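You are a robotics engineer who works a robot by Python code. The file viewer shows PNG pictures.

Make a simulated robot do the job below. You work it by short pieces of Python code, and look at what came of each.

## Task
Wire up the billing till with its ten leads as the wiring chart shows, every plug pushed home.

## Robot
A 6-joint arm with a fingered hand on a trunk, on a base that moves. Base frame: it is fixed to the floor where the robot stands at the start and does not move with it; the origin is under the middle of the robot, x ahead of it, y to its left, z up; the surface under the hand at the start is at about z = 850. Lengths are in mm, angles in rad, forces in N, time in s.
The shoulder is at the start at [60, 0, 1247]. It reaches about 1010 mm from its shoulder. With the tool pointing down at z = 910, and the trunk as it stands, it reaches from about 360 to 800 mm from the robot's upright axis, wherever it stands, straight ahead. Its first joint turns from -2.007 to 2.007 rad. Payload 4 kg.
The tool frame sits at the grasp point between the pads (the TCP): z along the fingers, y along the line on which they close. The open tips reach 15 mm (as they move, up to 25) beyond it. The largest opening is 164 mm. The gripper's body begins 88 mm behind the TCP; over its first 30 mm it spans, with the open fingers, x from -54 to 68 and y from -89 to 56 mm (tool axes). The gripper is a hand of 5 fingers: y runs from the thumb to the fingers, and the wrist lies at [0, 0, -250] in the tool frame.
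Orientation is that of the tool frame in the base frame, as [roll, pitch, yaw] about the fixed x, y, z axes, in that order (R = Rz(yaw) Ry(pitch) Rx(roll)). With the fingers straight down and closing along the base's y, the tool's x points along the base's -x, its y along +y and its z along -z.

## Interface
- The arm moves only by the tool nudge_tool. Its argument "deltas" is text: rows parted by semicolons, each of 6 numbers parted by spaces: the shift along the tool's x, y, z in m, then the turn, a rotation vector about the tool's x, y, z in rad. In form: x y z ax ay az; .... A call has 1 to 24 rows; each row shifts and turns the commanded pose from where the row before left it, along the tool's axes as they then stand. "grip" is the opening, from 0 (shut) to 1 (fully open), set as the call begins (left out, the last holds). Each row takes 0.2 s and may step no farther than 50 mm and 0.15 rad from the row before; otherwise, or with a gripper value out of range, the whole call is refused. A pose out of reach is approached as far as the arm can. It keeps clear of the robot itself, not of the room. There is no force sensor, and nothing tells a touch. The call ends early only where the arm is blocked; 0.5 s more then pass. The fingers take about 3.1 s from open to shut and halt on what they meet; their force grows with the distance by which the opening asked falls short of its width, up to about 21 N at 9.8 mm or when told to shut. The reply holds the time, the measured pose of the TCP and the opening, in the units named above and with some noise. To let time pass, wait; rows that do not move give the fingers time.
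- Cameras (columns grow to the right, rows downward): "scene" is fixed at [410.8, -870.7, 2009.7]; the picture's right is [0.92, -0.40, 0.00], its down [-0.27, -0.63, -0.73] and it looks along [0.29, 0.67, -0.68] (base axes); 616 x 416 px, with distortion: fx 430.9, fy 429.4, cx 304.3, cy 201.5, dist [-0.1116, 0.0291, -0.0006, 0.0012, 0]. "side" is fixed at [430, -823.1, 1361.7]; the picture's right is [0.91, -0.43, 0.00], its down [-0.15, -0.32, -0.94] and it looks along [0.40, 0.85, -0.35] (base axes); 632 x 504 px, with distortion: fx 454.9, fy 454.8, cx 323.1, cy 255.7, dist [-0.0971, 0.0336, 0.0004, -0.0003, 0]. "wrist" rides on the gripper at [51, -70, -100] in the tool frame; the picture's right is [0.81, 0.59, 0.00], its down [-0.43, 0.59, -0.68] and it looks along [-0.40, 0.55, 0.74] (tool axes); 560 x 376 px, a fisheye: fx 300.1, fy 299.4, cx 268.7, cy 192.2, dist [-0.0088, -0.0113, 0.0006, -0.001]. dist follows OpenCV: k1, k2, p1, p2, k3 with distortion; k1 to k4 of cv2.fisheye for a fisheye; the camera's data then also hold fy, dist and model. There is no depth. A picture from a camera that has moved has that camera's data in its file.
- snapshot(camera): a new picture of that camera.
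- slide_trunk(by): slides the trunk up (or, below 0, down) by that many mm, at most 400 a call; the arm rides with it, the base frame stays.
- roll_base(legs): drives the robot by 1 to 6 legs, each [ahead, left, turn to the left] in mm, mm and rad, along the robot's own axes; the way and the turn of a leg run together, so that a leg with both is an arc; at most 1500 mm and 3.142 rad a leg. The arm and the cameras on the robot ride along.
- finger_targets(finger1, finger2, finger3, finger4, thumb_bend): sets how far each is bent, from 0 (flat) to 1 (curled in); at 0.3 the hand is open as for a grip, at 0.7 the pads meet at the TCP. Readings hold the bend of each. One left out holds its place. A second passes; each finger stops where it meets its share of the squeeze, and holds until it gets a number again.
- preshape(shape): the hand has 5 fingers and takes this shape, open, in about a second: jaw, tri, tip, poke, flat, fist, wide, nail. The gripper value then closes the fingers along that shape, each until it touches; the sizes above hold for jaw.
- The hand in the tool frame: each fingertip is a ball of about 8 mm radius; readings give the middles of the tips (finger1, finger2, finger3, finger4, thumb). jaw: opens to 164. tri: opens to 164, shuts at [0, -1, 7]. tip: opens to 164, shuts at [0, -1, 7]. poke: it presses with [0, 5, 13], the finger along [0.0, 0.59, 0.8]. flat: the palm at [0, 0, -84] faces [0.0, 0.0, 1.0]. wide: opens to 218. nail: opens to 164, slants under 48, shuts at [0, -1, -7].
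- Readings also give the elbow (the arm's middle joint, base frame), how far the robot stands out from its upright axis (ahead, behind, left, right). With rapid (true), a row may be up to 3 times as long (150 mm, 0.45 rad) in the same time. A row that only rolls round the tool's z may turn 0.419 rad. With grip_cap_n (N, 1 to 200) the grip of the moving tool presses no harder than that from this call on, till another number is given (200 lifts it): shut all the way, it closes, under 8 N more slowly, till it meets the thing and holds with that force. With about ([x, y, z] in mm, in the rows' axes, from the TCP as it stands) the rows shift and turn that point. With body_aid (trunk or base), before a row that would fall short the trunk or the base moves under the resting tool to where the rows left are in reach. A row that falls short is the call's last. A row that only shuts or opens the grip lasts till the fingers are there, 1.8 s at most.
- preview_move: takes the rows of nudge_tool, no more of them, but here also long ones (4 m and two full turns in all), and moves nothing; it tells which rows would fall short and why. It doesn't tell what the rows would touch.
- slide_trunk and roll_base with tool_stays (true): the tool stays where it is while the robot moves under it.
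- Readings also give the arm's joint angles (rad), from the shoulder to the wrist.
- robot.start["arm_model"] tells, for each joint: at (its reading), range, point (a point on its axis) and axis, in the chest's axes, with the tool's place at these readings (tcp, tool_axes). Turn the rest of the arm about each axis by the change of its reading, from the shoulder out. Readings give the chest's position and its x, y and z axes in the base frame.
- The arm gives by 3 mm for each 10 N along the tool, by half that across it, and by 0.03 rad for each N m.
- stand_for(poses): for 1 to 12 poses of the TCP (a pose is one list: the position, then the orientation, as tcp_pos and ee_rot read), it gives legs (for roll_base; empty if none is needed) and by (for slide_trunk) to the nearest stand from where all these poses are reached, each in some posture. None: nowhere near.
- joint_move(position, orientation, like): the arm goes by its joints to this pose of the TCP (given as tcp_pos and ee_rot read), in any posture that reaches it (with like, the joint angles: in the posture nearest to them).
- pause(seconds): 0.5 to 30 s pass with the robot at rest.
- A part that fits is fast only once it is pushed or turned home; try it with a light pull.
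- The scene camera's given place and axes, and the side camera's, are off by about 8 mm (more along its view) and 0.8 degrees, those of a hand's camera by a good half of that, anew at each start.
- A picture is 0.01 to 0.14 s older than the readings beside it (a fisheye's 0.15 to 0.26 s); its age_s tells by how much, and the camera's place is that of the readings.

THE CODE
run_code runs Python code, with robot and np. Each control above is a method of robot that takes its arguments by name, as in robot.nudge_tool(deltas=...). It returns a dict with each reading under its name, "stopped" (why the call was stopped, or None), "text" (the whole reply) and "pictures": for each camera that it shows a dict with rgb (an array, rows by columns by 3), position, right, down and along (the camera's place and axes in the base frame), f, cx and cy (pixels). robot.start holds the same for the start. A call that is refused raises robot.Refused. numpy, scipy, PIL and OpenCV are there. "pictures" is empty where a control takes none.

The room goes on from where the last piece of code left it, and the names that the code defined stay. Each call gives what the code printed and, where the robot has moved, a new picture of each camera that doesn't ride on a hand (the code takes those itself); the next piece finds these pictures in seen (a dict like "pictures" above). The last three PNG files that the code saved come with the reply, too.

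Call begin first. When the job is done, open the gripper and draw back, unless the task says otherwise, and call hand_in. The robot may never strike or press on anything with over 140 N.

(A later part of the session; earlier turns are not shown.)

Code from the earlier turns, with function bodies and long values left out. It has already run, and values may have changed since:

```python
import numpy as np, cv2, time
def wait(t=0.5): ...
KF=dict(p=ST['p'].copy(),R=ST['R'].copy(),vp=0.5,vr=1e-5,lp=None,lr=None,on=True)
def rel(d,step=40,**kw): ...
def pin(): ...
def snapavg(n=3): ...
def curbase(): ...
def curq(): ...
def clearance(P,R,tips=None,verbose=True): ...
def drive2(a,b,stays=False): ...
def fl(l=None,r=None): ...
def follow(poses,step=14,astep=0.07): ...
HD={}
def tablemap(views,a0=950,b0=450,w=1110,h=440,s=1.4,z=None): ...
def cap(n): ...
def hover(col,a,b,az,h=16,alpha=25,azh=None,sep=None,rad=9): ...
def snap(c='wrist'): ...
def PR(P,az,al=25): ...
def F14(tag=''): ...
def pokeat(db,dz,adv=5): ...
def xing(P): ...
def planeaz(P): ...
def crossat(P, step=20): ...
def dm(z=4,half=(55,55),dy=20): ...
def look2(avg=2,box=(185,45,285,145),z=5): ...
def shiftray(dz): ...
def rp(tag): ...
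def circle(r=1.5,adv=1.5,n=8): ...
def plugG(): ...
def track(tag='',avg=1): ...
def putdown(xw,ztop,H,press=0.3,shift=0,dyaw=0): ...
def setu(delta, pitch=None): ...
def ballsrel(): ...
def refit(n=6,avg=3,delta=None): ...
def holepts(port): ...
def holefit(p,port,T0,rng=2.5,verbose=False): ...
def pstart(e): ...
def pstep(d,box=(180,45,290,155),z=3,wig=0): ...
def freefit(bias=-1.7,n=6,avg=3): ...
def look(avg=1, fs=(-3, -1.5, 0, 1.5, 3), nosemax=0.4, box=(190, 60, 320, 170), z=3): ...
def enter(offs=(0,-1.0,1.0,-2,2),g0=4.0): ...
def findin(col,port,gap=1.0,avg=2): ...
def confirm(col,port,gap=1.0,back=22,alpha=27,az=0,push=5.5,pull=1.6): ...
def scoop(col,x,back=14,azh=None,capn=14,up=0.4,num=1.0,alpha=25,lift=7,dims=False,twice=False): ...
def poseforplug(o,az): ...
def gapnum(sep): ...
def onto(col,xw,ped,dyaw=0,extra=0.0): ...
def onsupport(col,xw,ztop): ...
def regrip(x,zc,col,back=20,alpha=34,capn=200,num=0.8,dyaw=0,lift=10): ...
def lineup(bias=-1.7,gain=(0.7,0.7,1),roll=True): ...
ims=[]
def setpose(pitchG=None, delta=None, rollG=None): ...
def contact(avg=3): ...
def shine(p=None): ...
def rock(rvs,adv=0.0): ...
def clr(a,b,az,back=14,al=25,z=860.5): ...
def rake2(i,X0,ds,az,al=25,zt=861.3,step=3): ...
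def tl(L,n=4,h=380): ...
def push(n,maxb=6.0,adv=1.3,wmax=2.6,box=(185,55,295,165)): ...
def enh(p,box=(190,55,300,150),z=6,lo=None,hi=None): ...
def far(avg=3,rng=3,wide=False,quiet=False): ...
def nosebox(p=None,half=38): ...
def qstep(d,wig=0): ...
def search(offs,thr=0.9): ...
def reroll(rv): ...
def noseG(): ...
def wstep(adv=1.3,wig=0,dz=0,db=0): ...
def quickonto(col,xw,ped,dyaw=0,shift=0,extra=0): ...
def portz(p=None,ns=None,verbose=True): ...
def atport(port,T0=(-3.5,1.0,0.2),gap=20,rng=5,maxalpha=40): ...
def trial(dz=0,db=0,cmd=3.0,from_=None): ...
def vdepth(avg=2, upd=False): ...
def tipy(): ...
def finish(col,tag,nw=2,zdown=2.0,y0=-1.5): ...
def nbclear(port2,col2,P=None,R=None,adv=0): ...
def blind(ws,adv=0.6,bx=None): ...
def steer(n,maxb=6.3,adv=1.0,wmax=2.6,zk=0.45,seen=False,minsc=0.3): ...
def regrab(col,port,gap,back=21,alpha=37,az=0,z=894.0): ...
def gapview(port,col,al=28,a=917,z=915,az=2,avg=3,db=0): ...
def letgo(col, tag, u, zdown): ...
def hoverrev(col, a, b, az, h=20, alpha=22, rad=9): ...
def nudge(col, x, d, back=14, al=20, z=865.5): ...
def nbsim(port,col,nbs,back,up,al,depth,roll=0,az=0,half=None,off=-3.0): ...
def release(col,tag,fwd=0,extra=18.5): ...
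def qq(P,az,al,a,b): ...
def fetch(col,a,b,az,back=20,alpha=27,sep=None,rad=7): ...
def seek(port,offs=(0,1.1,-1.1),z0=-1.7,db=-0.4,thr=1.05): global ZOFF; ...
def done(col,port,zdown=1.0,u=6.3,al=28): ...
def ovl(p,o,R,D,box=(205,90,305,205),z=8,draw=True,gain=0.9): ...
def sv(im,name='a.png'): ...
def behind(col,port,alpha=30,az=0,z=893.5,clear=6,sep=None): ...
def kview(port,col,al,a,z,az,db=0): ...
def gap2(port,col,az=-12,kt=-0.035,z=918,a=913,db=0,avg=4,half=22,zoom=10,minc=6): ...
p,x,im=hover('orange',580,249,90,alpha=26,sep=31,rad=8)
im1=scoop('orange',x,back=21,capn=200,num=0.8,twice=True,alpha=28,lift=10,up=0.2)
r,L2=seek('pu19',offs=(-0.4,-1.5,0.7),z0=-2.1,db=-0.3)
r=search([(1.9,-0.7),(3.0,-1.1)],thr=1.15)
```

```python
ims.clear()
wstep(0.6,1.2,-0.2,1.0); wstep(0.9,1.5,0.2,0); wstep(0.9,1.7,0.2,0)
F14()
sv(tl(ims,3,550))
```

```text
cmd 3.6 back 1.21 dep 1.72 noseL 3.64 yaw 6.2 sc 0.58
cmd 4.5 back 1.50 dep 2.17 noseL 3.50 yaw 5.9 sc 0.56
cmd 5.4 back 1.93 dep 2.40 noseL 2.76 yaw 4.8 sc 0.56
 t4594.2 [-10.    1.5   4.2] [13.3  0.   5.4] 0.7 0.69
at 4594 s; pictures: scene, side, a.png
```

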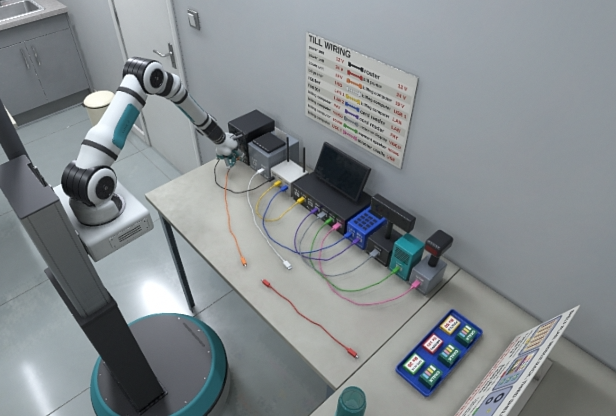

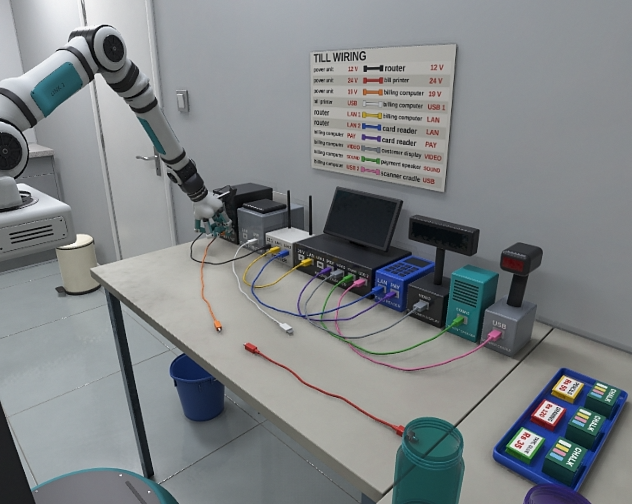

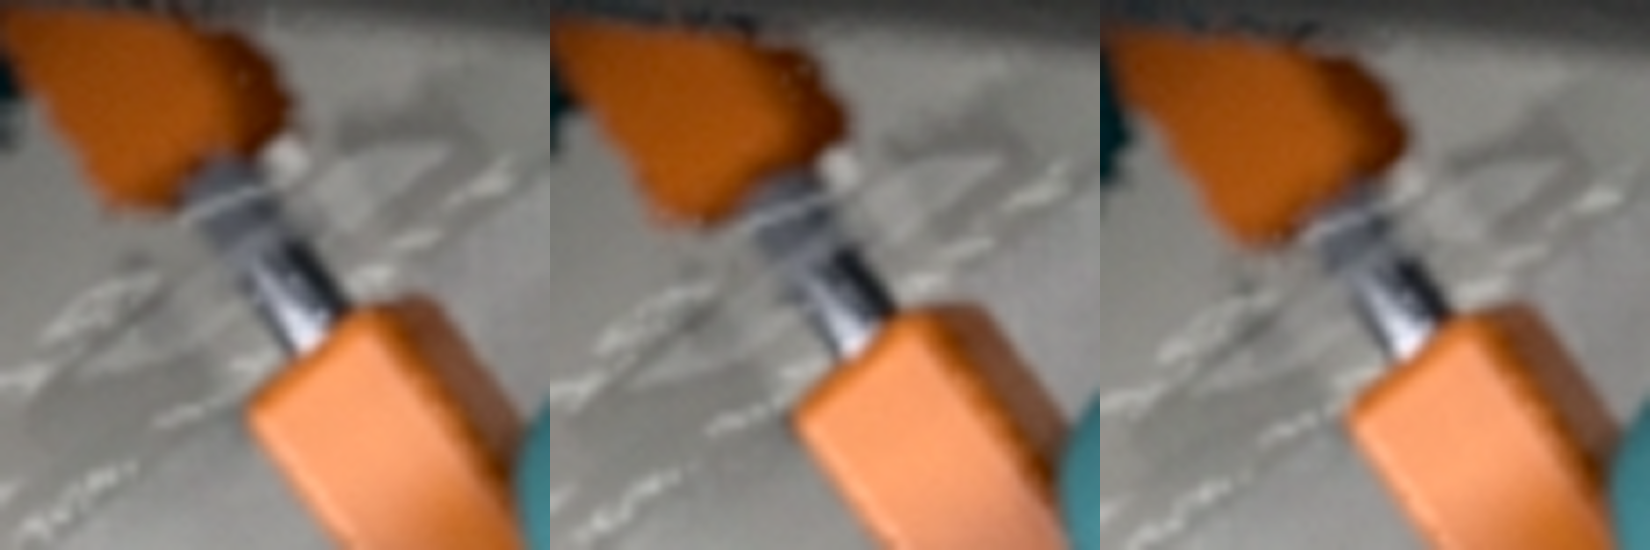

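```python
ims.clear()
r=steer(12,maxb=7.0,adv=1.2,minsc=0.22,zk=0.36,wmax=2.4)
print(clearance(pin(),KF['R'],verbose=False))
sv(tl(ims[-7:]+[enh(HD['p'],box=(195,65,335,205),z=4)],4,450))
```

```text
cmd 6.6 back 2.15 dep 3.26 noseL 3.50 yaw 6.0 sc 0.53
cmd 7.8 back 2.58 dep 3.79 noseL 3.36 yaw 5.8 sc 0.44
cmd 9.0 back 3.16 dep 4.09 noseL 3.01 yaw 5.6 sc 0.53
cmd 10.2 back 3.65 dep 4.53 noseL 3.62 yaw 6.6 sc 0.40
cmd 11.4 back 4.18 dep 4.91 noseL 3.33 yaw 6.6 sc 0.41
cmd 12.6 back 4.21 dep 6.07 noseL 2.50 yaw 5.1 sc 0.29
cmd 13.8 back 4.55 dep 6.74 noseL 2.51 yaw 4.5 sc 0.33
cmd 15.0 back 4.96 dep 7.30 noseL 1.86 yaw 1.7 sc 0.28
cmd 16.2 back 3.29 dep 11.11 noseL 1.82 yaw 2.1 sc 0.23
cmd 17.4 back 4.50 dep 10.42 noseL 2.72 yaw 3.0 sc 0.22
 t4626.6 [-11.5   3.7   4.5] [12.1  2.3  5.5] 0.71 0.69
11.7
at 4627 s; pictures: scene, side, a.png
```

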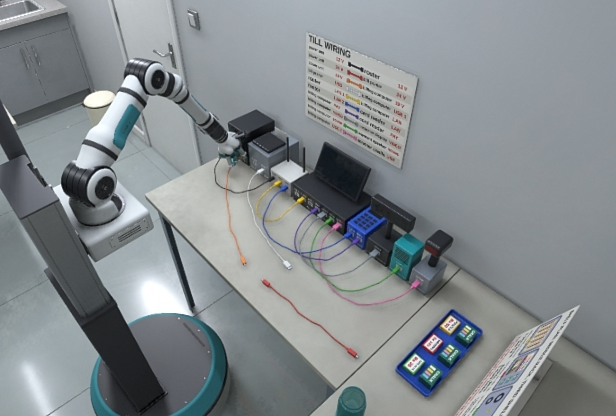

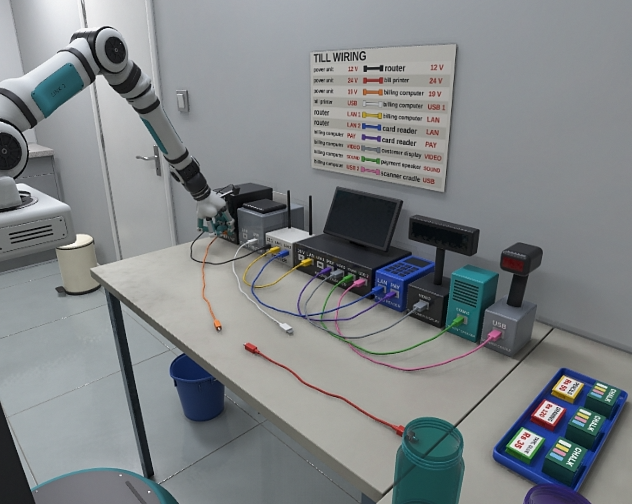

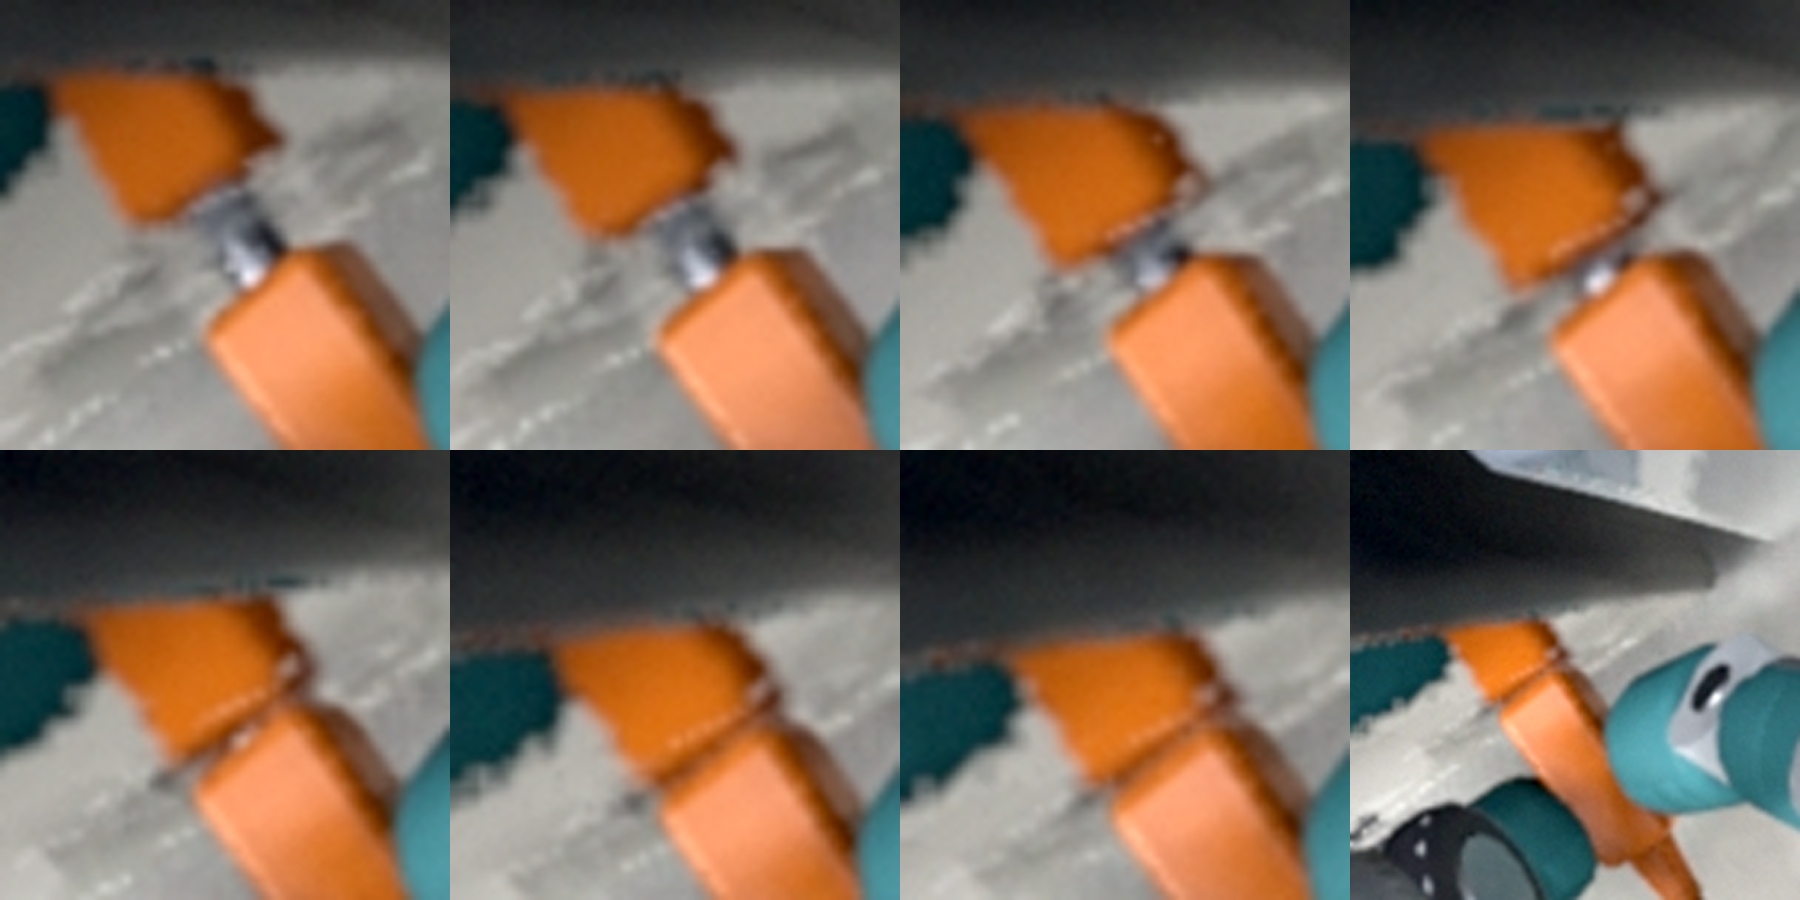

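```python
bx=(215,100,275,160)
L=blind((1.8,1.0),0.4,bx)[-1:]
for d in ([-3,0,-0.6],[-3,0,-0.7]):
    rel(d,step=2); wait(); F14(); L.append(enh(snapavg(3),box=bx,z=6))
cap(14); v=gapnum(11+19); fl(v,v); wait(1); F14('open'); L.append(enh(snapavg(3),box=bx,z=6))
release('orange','pu19',0)
rel([0,0,8]); L.append(gap2('pu19','orange',az=0,z=925,a=908))
rel([-60,0,20],step=12)
sv(tl(L,3,480))
```

```text
t4633.2 [-11.5   3.7   4.5] [12.1  2.3  5.5] 0.71 0.69
 t4634.3 [-10.7   3.1   3.9] [11.7  0.4  5. ] 0.7 0.69
 t4636.4 [-10.9   0.1   5.2] [12.8 -1.2  5.5] 0.7 0.69
open t4640.2 [-15.9  -3.5   6.9] [15.8 -5.3  6.8] 0.66 0.66
open t4643.4 [-15.9  -3.5   6.9] [15.8 -5.3  6.8] 0.66 0.66
['sSND', 'scUSB', 'purpleR', 'cUSB2', 'cPAY', 'cSND', 'crLAN', 'dVID', 'cVID', 'cLAN', 'roL2', 'roL1', 'prUSB', 'pu12', 'ro12', 'pu19']
pu19 al 19 z 925 k -0.03 clear 14;
at 4653 s; pictures: scene, side, a.png
```

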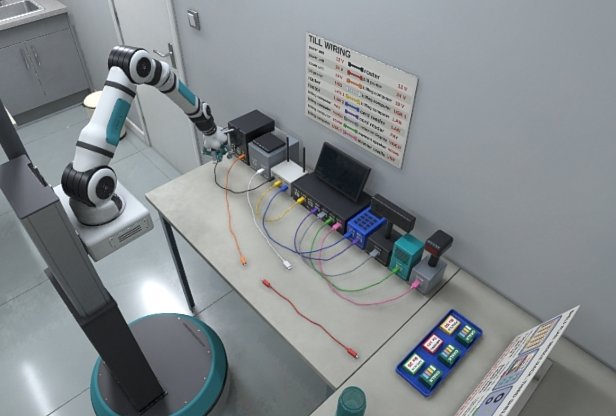

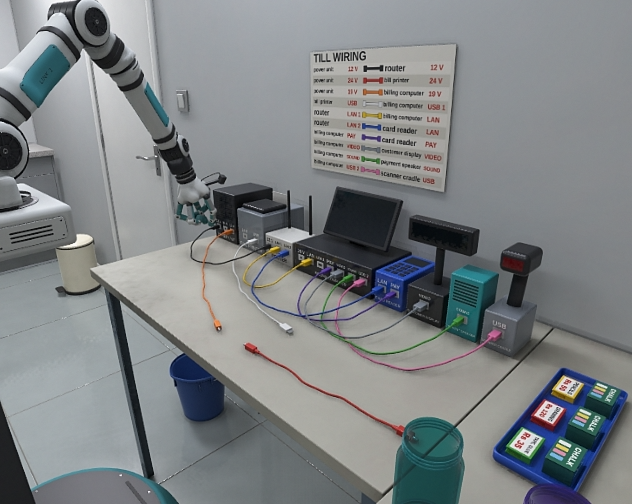

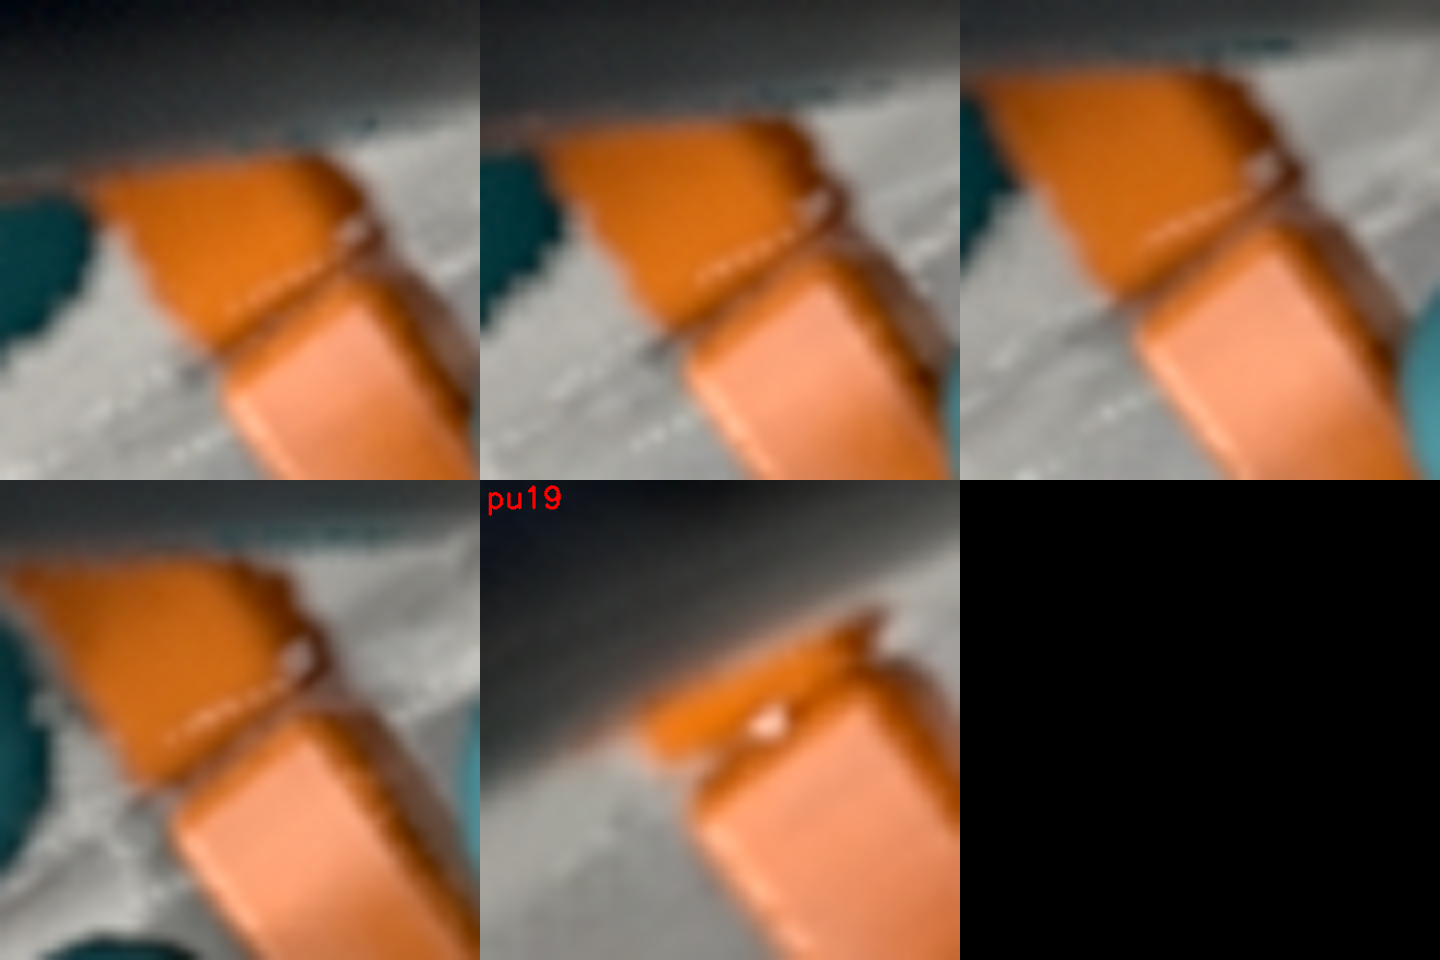

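```python
follow([PR((790,250,975),-15,15)],step=20,astep=0.09); wait()
drive2(150,-80)
vs=[snap()]
for P,az in [((660,-20,965),-60),((620,-100,965),-85),((660,-220,965),-90)]:
    print(qq(P,az,12,*curbase()[:2]))
    follow([PR(P,az,12)],step=22,astep=0.09); wait(); vs.append(snap())
sv(tablemap(vs,a0=950,b0=300,w=760,h=440,s=2))
```

```text
t 4657.3 p [721.19  60.72 979.6 ] z [ 0.25 -0.06 -0.97] y [-0.93  0.25 -0.26] q [-0.3, 0.55, 0.0, 1.995, 2.77, -0.403, 0.927] base [147.95 -87.71   0.04] chest 1254.9
[-0.23, 0.51, 2.11, 2.71, -0.51, 1.69]
[-0.07, 0.46, 2.21, 2.71, -0.52, 1.97]
[0.2, 0.54, 2.05, 2.74, -0.55, 1.75]
at 4664 s; pictures: scene, side, a.png
```

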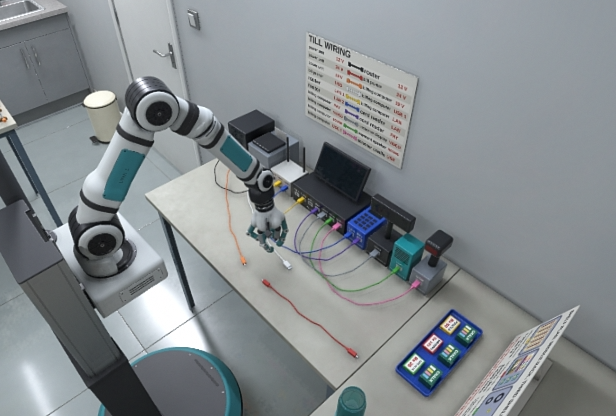

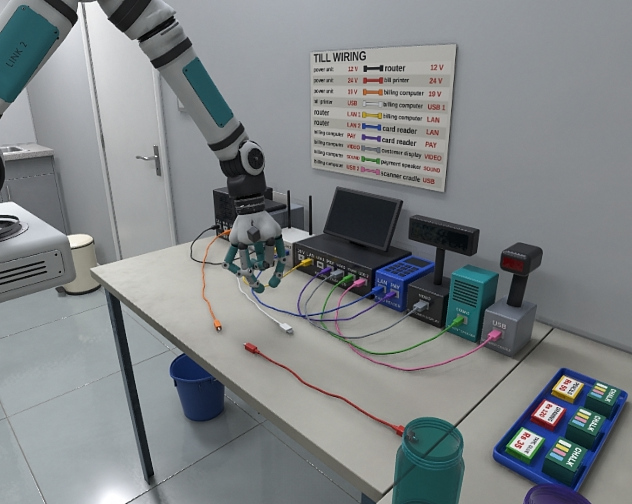

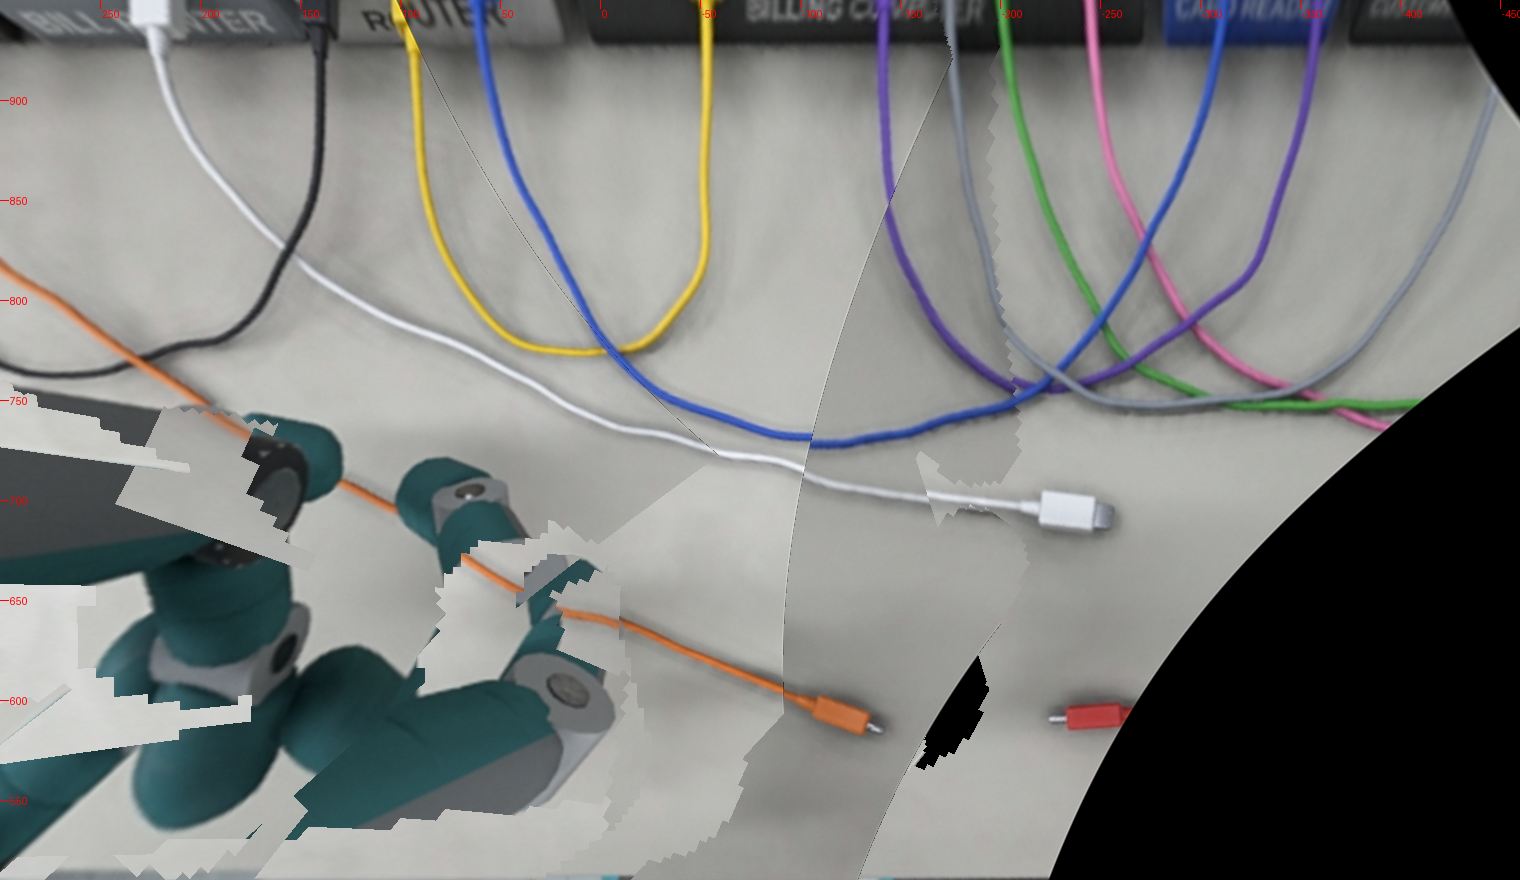

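```python
print(qq((595,-112,875),-111,30,*curbase()[:2]),qq((595,-112,875),-111,20,*curbase()[:2]))
follow([PR((600,-108,915),-111,24)],step=16,astep=0.09); wait()
p,xped,imp=hover('orange',588,-133,-111,alpha=24,sep=36,rad=7)
follow([PR((610,-130,900),-108,22),PR((692,-220,900),-97,22)],step=16,astep=0.09); wait()
p,x,im=hover('white',693,-247,-97,alpha=22,sep=36,rad=7)
sv(tl([imp,im],2,500))
```

```text
[-0.18, 0.82, 2.01, 2.48, -0.74, 2.75] [-0.1, 0.74, 2.09, 2.54, -0.56, 2.63]
gap 0.649 [  7.5 -19.8   6.5   5.8  20.5   6.8]
plug [ 589.07 -134.14] -110.32025655321844 score 0.49
gap 0.649 [  5.9 -19.    7.1   6.2  20.2   7.1]
plug [ 692.83 -247.59] -97.9971488824211 score 0.38
at 4681 s; pictures: scene, side, a.png
```

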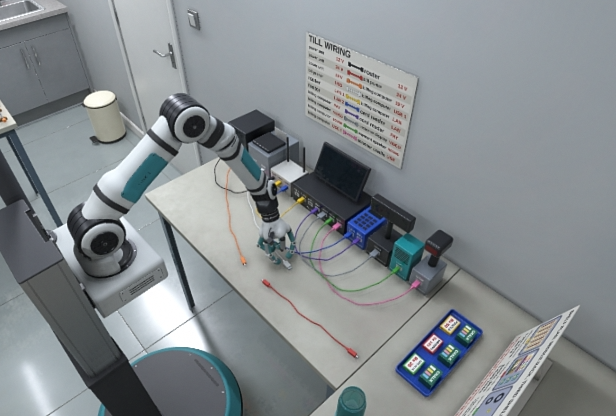

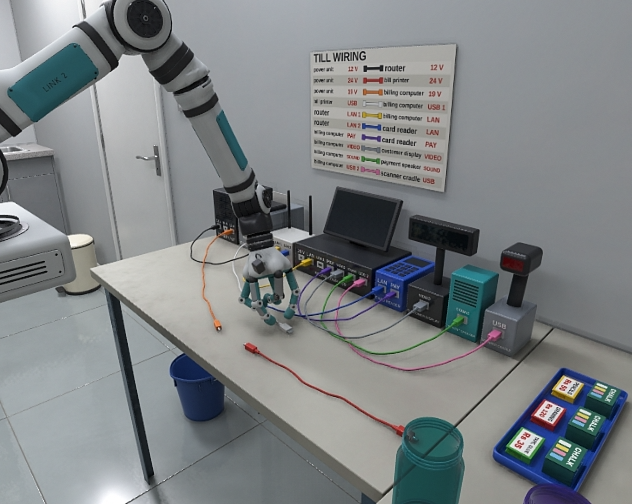

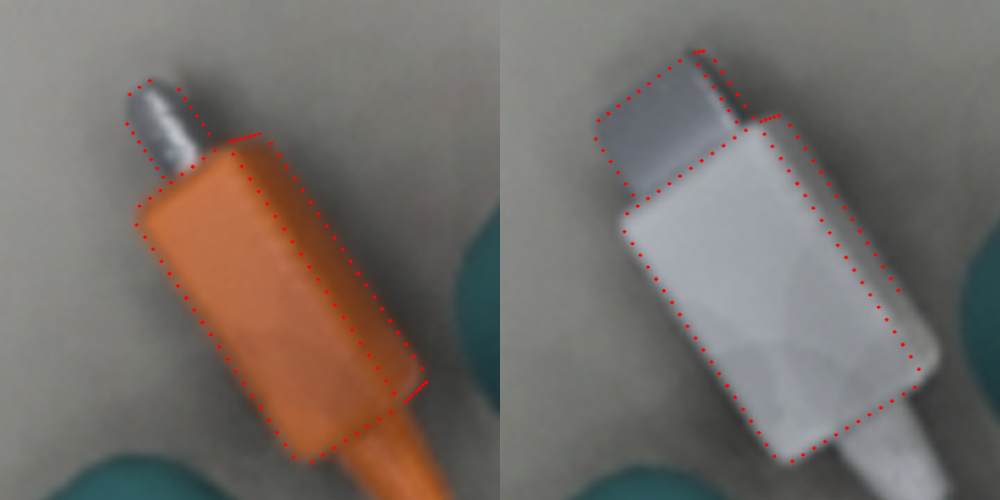

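```python
ims.clear(); im1=scoop('white',x,back=15,lift=14,alpha=22)
assert HD['score']>0.15
res=quickonto('white',xped,'orange',shift=1)
print(res[:2])
sv(tl([im1]+ims+[res[2]],4,450))
```

```text
touch at 860.0 read 859.8 [ 0.9 -0.4 -0.4 -0.2 -0.5 -1.5]
[  6.7 -19.4   6.4   7.6  19.6   7.2]
front centre rel pinch (f,l,u) [16.4  -1.21 -2.69] roll,pitch(down+),yaw [ 0.07 -2.91 -0.18]
light t4690.5 [-18.9  -6.3   7.2] [18.7 -6.1  6.8] 0.64 0.64
curl t4694.5 [-15.8  -3.6   7.7] [16.1 -4.8  6.9] 0.66 0.65
lift t4696.4 [-17.2  -4.1   8.5] [15.1 -3.7  7.9] 0.65 0.66
(array([15.43, -1.48, -7.07]), array([ 2.1, -2.3,  2.1])) balls [-15.2   3.3   5.1] sc 0.23
open t4704.0 [-20.4  -5.7   7.2] [18.9 -5.8  7. ] 0.64 0.64
on support [ 585.  -134.1] -110.3 sc 0.31 | free [ 586.3 -135.   862.6] [  -1.9   -3.6 -111.7] zc 861.5 nominal 866.1 sc 0.34
(array([ 586.34, -134.98,   -1.95]), np.float64(861.4501955943164))
at 4705 s; pictures: scene, side, a.png
```

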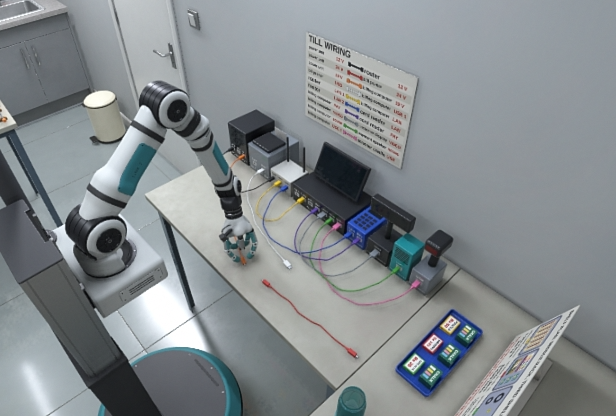

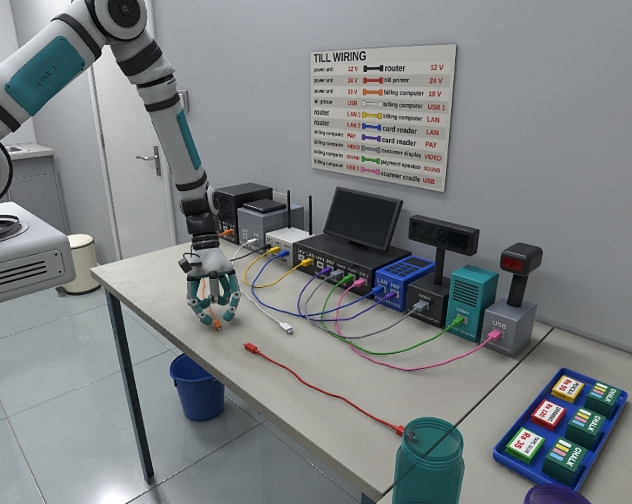

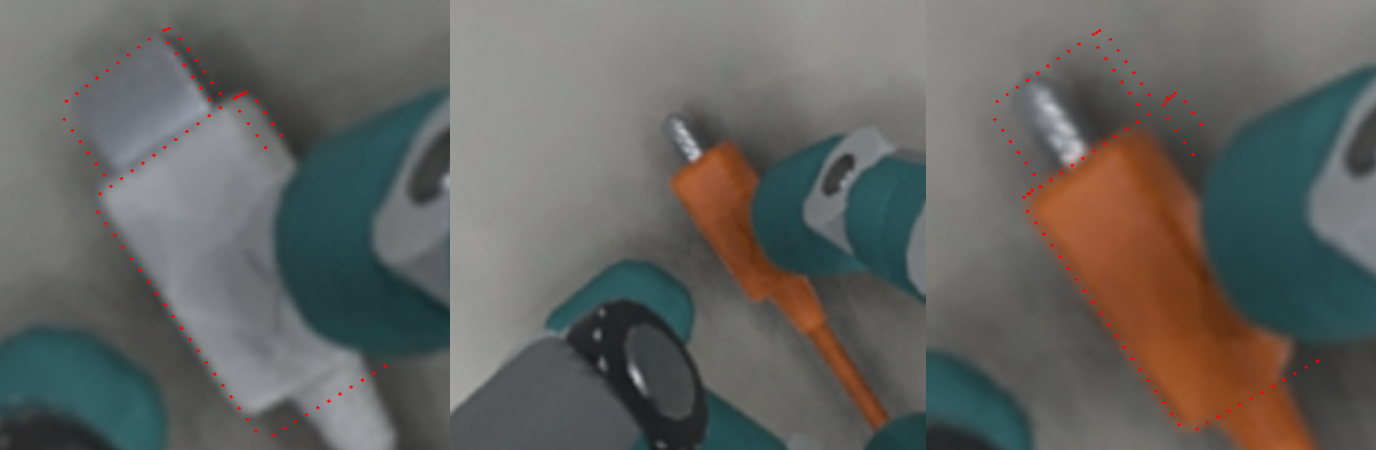

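```python
rel([0,0,25],step=10)
follow([PR((692,-220,900),-97,22)],step=16,astep=0.09); wait()
p,x,im=hover('white',693,-247,-97,alpha=22,sep=34,rad=7)
ims.clear(); im1=scoop('white',x,back=15,lift=14,alpha=22,up=0.7,twice=True)
sv(tl([im,im1],2,450))
```

```text
gap 0.654 [  6.1 -18.1   7.    6.7  17.5   6.6]
plug [ 695.02 -246.99] -98.92347634373996 score 0.34
touch at 861.5 read 859.9 [ 0.1  1.7 -0.3  0.   0.   0. ]
[  6.5 -18.7   6.3   6.7  17.5   6.6]
front centre rel pinch (f,l,u) [14.11 -0.22 -3.01] roll,pitch(down+),yaw [-0.07 -3.19  0.21]
light t4723.1 [-16.3  -4.8   8.4] [15.9 -5.   8.4] 0.65 0.65
curl t4725.8 [-13.8  -4.3   6.8] [13.1 -4.2  7.3] 0.67 0.66
lift t4730.4 [-14.2  -3.4   6.8] [14.2 -2.6  6.6] 0.67 0.67
(array([13.41,  1.74, -5.04]), array([-0.1, -2.7, -0.5])) balls [-14.7  -1.9   4.2] sc 0.27
at 4731 s; pictures: scene, side, a.png
```

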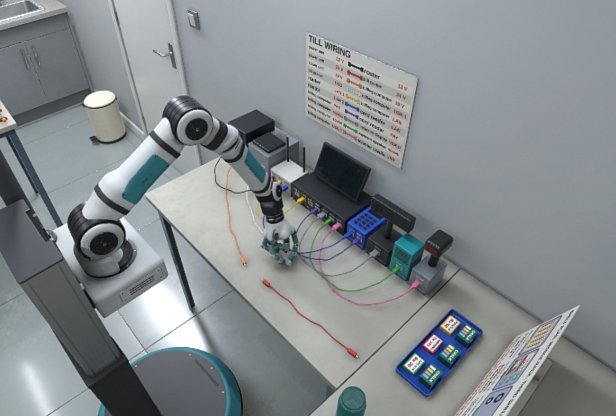

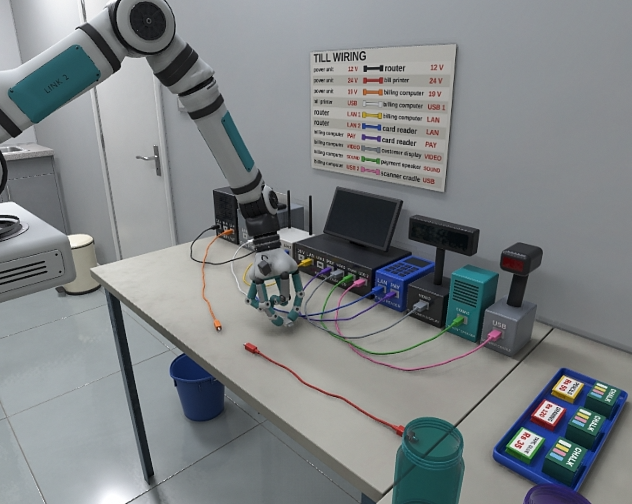

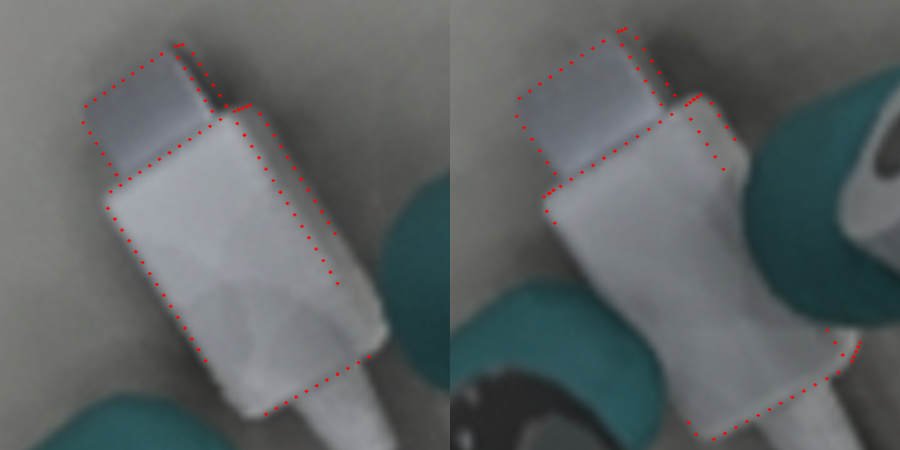

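```python
ims.clear()
res=quickonto('white',xped,'orange',shift=1)
print(res[:2])
sv(tl(ims+[res[2]],4,500))
```

```text
open t4738.0 [-18.8  -5.7   7.1] [20.  -6.4  7.6] 0.64 0.64
on support [ 588.  -134.9] -110.2 sc 0.37 | free [ 587.1 -134.7  869.2] [  -2.     1.5 -110.1] zc 869.7 nominal 866.1 sc 0.45
(array([ 587.1 , -134.73,   -1.92]), np.float64(869.6930052891264))
at 4739 s; pictures: scene, side, a.png
```

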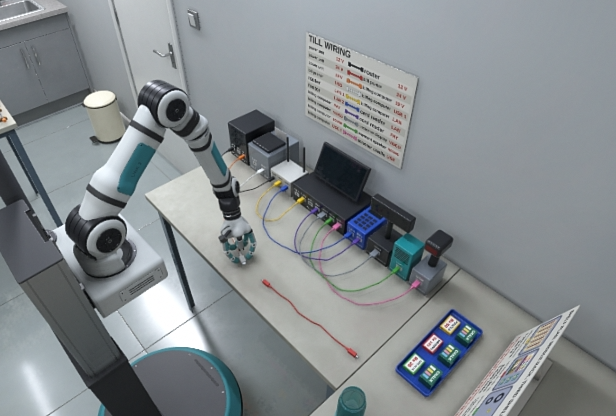

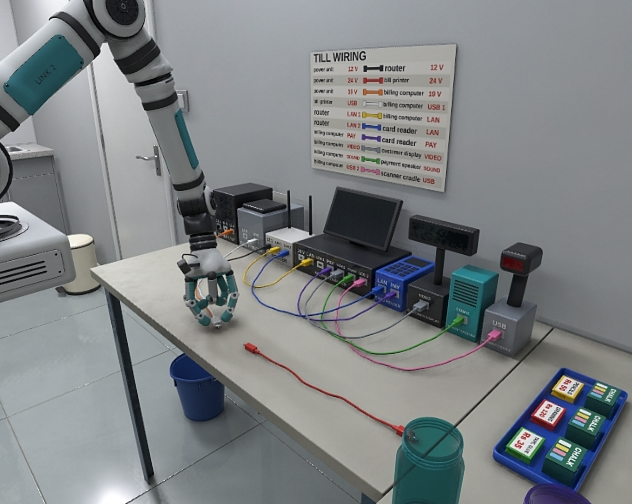

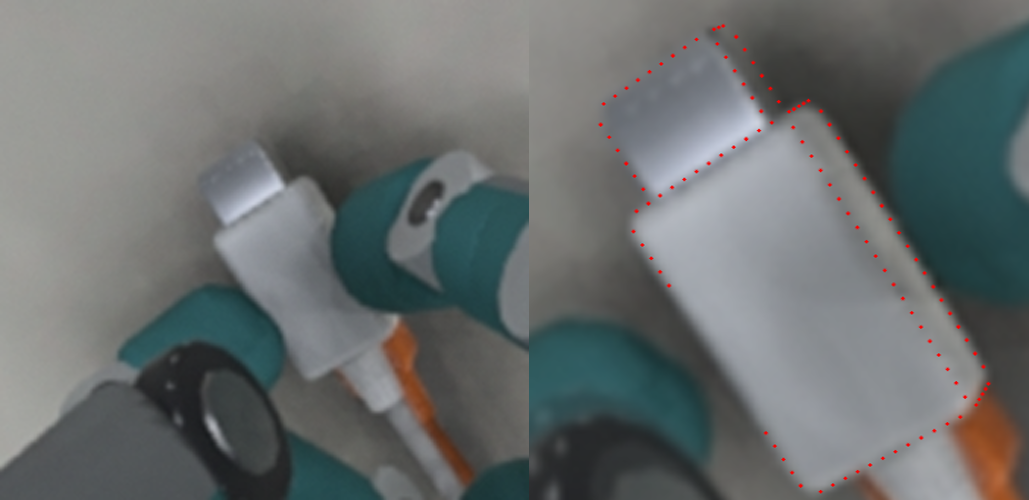

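```python
for back in (21,23):
  for up in (0,1.5):
    for al,az in ((30,0),(34,0),(34,-3),(34,3),(38,0)):
        print(back,up,al,az,nbsim('cUSB1','white',[('cLAN','yellow'),('cPAY','purple')],back,up,al,8.6,az=az))
```

```text
21 0 30 0 [4.5, 1.8]
21 0 34 0 [4.4, 1.7]
21 0 34 -3 [4.3, 1.8]
21 0 34 3 [4.6, 1.6]
21 0 38 0 [4.2, 1.5]
21 1.5 30 0 [5.4, 2.7]
21 1.5 34 0 [5.3, 2.6]
21 1.5 34 -3 [5.2, 2.7]
21 1.5 34 3 [5.4, 2.5]
21 1.5 38 0 [5.2, 2.5]
23 0 30 0 [4.5, 1.8]
23 0 34 0 [4.4, 1.7]
23 0 34 -3 [4.3, 1.8]
23 0 34 3 [4.6, 1.6]
23 0 38 0 [4.2, 1.5]
23 1.5 30 0 [5.4, 2.7]
23 1.5 34 0 [5.3, 2.6]
23 1.5 34 -3 [5.2, 2.7]
23 1.5 34 3 [5.5, 2.5]
23 1.5 38 0 [5.2, 2.5]
at 4739 s; pictures: none, as the robot has not moved
```

```python
xw=np.array([587.8,-134.9,np.radians(-110.2)])
im=regrip(xw,867.6,'white',back=22.5,alpha=30)
sv(im)
```

```text
down t4741.9 [-18.8  -5.7   7.1] [20.  -6.4  7.6] 0.64 0.64
light t4745.0 [-15.3  -5.3   8.2] [15.6 -4.5  8.3] 0.65 0.65
sq t4747.1 [-13.7  -3.4   7.1] [14.9 -2.7  7.3] 0.67 0.66
lift t4751.2 [-13.2  -1.7   7.1] [15.7 -2.   7. ] 0.67 0.66
(array([19.6 ,  0.73, -1.82]), array([-2.4,  4.4, -0.4])) balls [-21.9  -2.   -2.2] sc 0.43
at 4751 s; pictures: scene, side, a.png
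```

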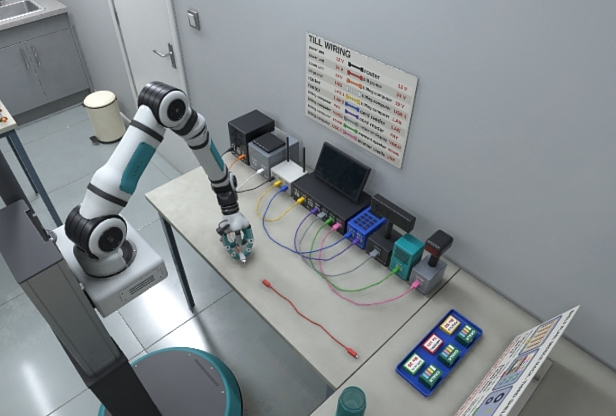

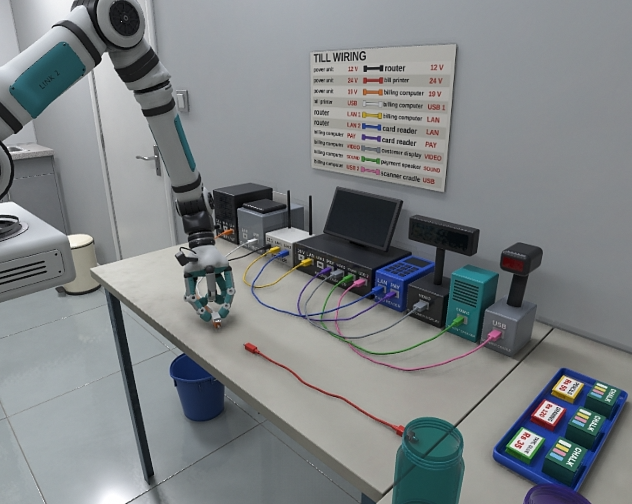

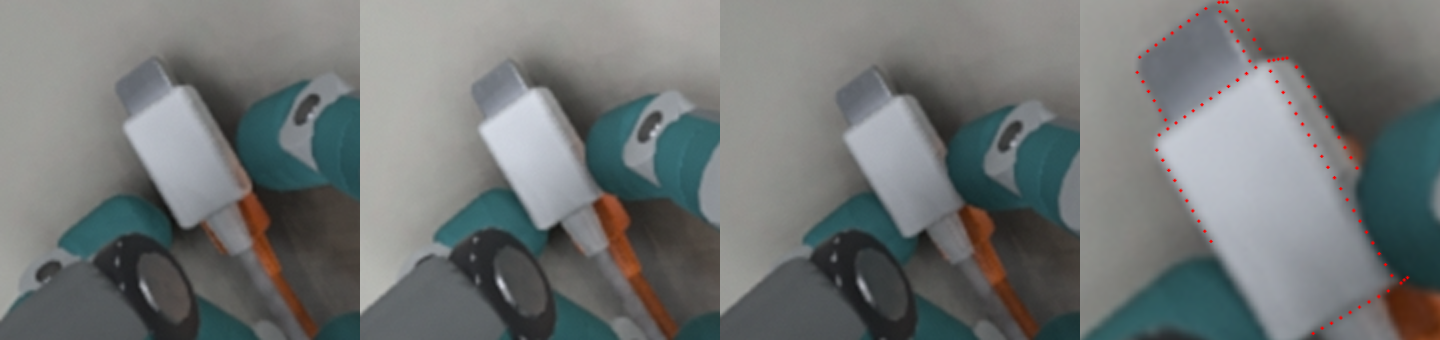

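```python
setpose(6,0.8,0)
follow([PR((605,-100,905),-108,30),PR((660,-40,925),-85,30)],step=14); wait(); track('1')
drive2(205,-225); print(pin()); track('2')
follow([PR((780,-120,928),-45,30),PR((835,-98,918),-4,31)],step=14); wait(); track('3')
ZOFF=-1.7; e=atport('cUSB1'); T=portz(); print(T,curq())
print(nbclear('cPAY','purple',adv=30),nbclear('cLAN','yellow',adv=30))
sv(tl([HD['im'],cv2.resize(HD['p']['rgb'],None,fx=2,fy=2,interpolation=cv2.INTER_CUBIC)],2,700))
```

```text
set (array([19.87,  2.17, -5.42]), array([ 0. ,  6. , -0.2])) balls [-22.5  -3.5   0.8]
1 (array([19.66,  2.35, -5.4 ]), array([0.2, 6. , 1.9])) sc 0.33
t 4756.3 p [ 716.83 -169.74  926.2 ] z [ 0.04 -0.5  -0.87] y [-0.08  0.86 -0.5 ] q [-0.339, 0.726, 0.0, 1.969, 2.377, -0.766, 2.503] base [ 203.62 -221.56    0.04] chest 1255.1
[ 717.48 -177.05  923.52]
2 (array([19.76,  2.42, -5.41]), array([0.1, 6. , 0.7])) sc 0.29
3 (array([20.43,  2.48, -5.48]), array([-0. ,  6. , -0.7])) sc 0.30
clear at home 15.3 [-0.2   0.85  1.85  0.97 -0.14  2.38]
far: nose-port [-19.97   0.71   0.74] T [-4.4  1.  -1.7] hole 0.35 edge-hole [ 0.3 -0.1] rpy [ 0.  -0.1  0.6] sc 0.38
port free z [[-4.1, 1.1, -2.2], [-4.1, 1.2, -2.2], [-4.2, 1.1, -2.1]]
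[-4.14  1.15 -2.22] [-0.21  0.83  1.87  0.94 -0.15  2.4 ]
(np.float64(2.6), 0) (np.float64(4.6), 3)
at 4765 s; pictures: scene, side, a.png
```

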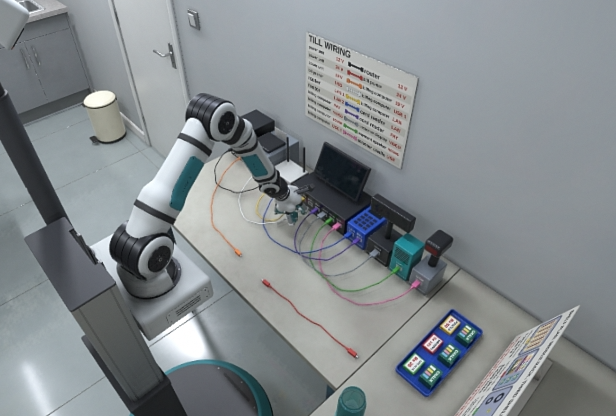

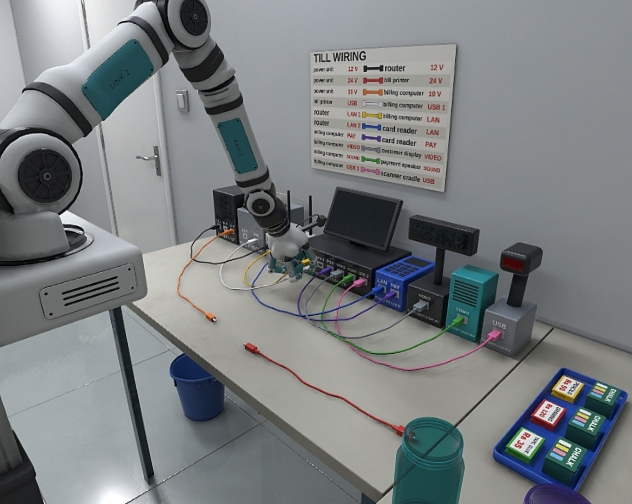

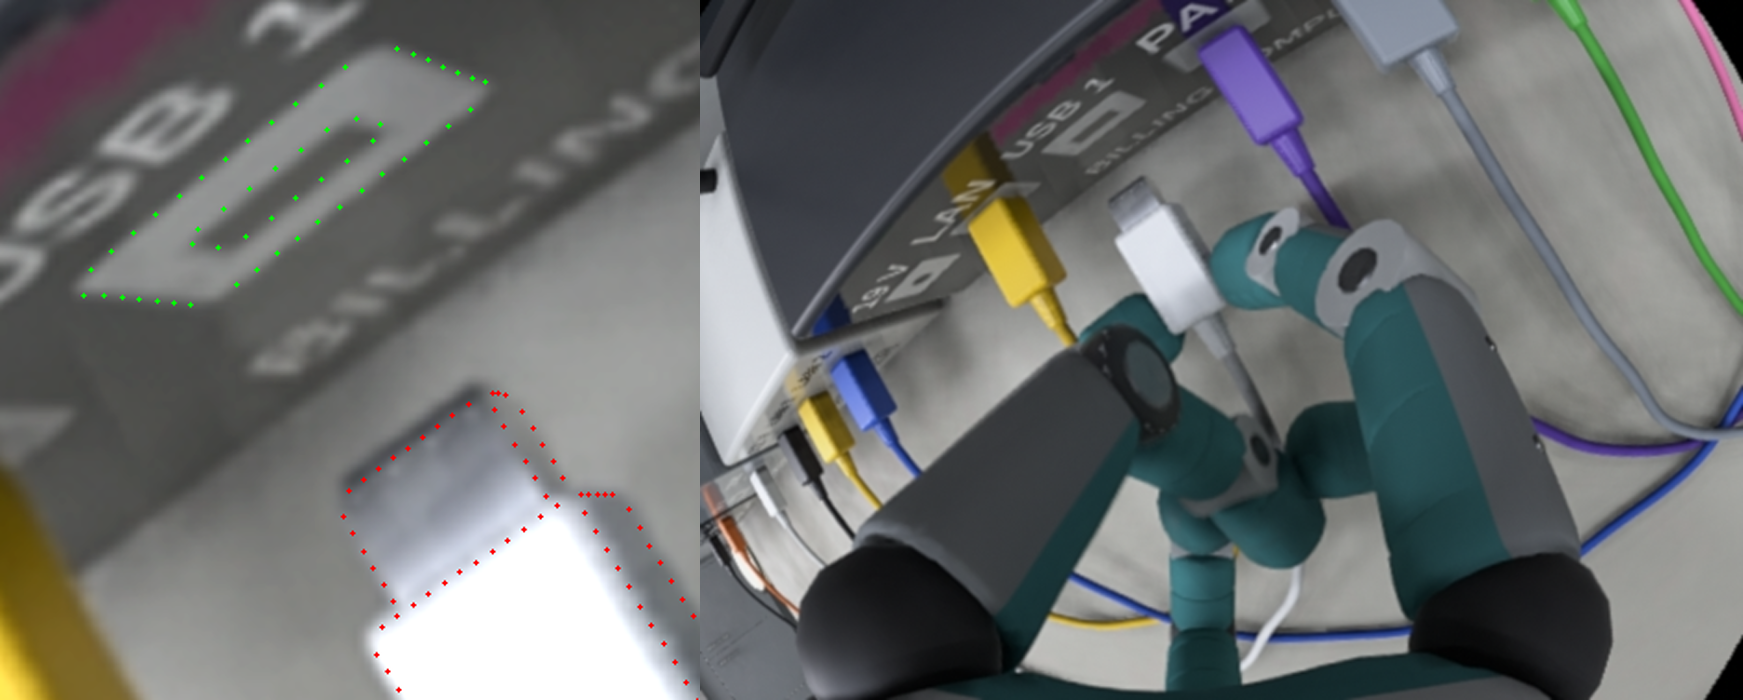

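```python
ZOFF=-2.0; ims.clear(); far(); r=search([(0,-0.3),(1.1,-0.7),(-1.1,0.1)],thr=1.15); print(r)
sv(tl(ims,3,600))
```

```text
far: nose-port [-20.11   0.61   1.04] T [-4.3  1.1 -2. ] hole 0.35 edge-hole [ 0.3 -0.1] rpy [ 0.  -0.1  0.6] sc 0.37
trial dz 0.0 db -0.3 | berr [-0.98  0.08] back 0.21 1.36 9.00 nose left -0.04 -0.04 sc 0.39
trial dz 1.1 db -0.7 | berr [0.09 0.31] back 0.17 1.44 9.00 nose left 0.38 0.38 sc 0.39
trial dz -1.1 db 0.1 | berr [-0.26 -0.82] back 0.45 0.49 0.85 nose left 0.26 -0.01 sc 0.40
(-1.1, 0.1)
at 4793 s; pictures: scene, side, a.png
```

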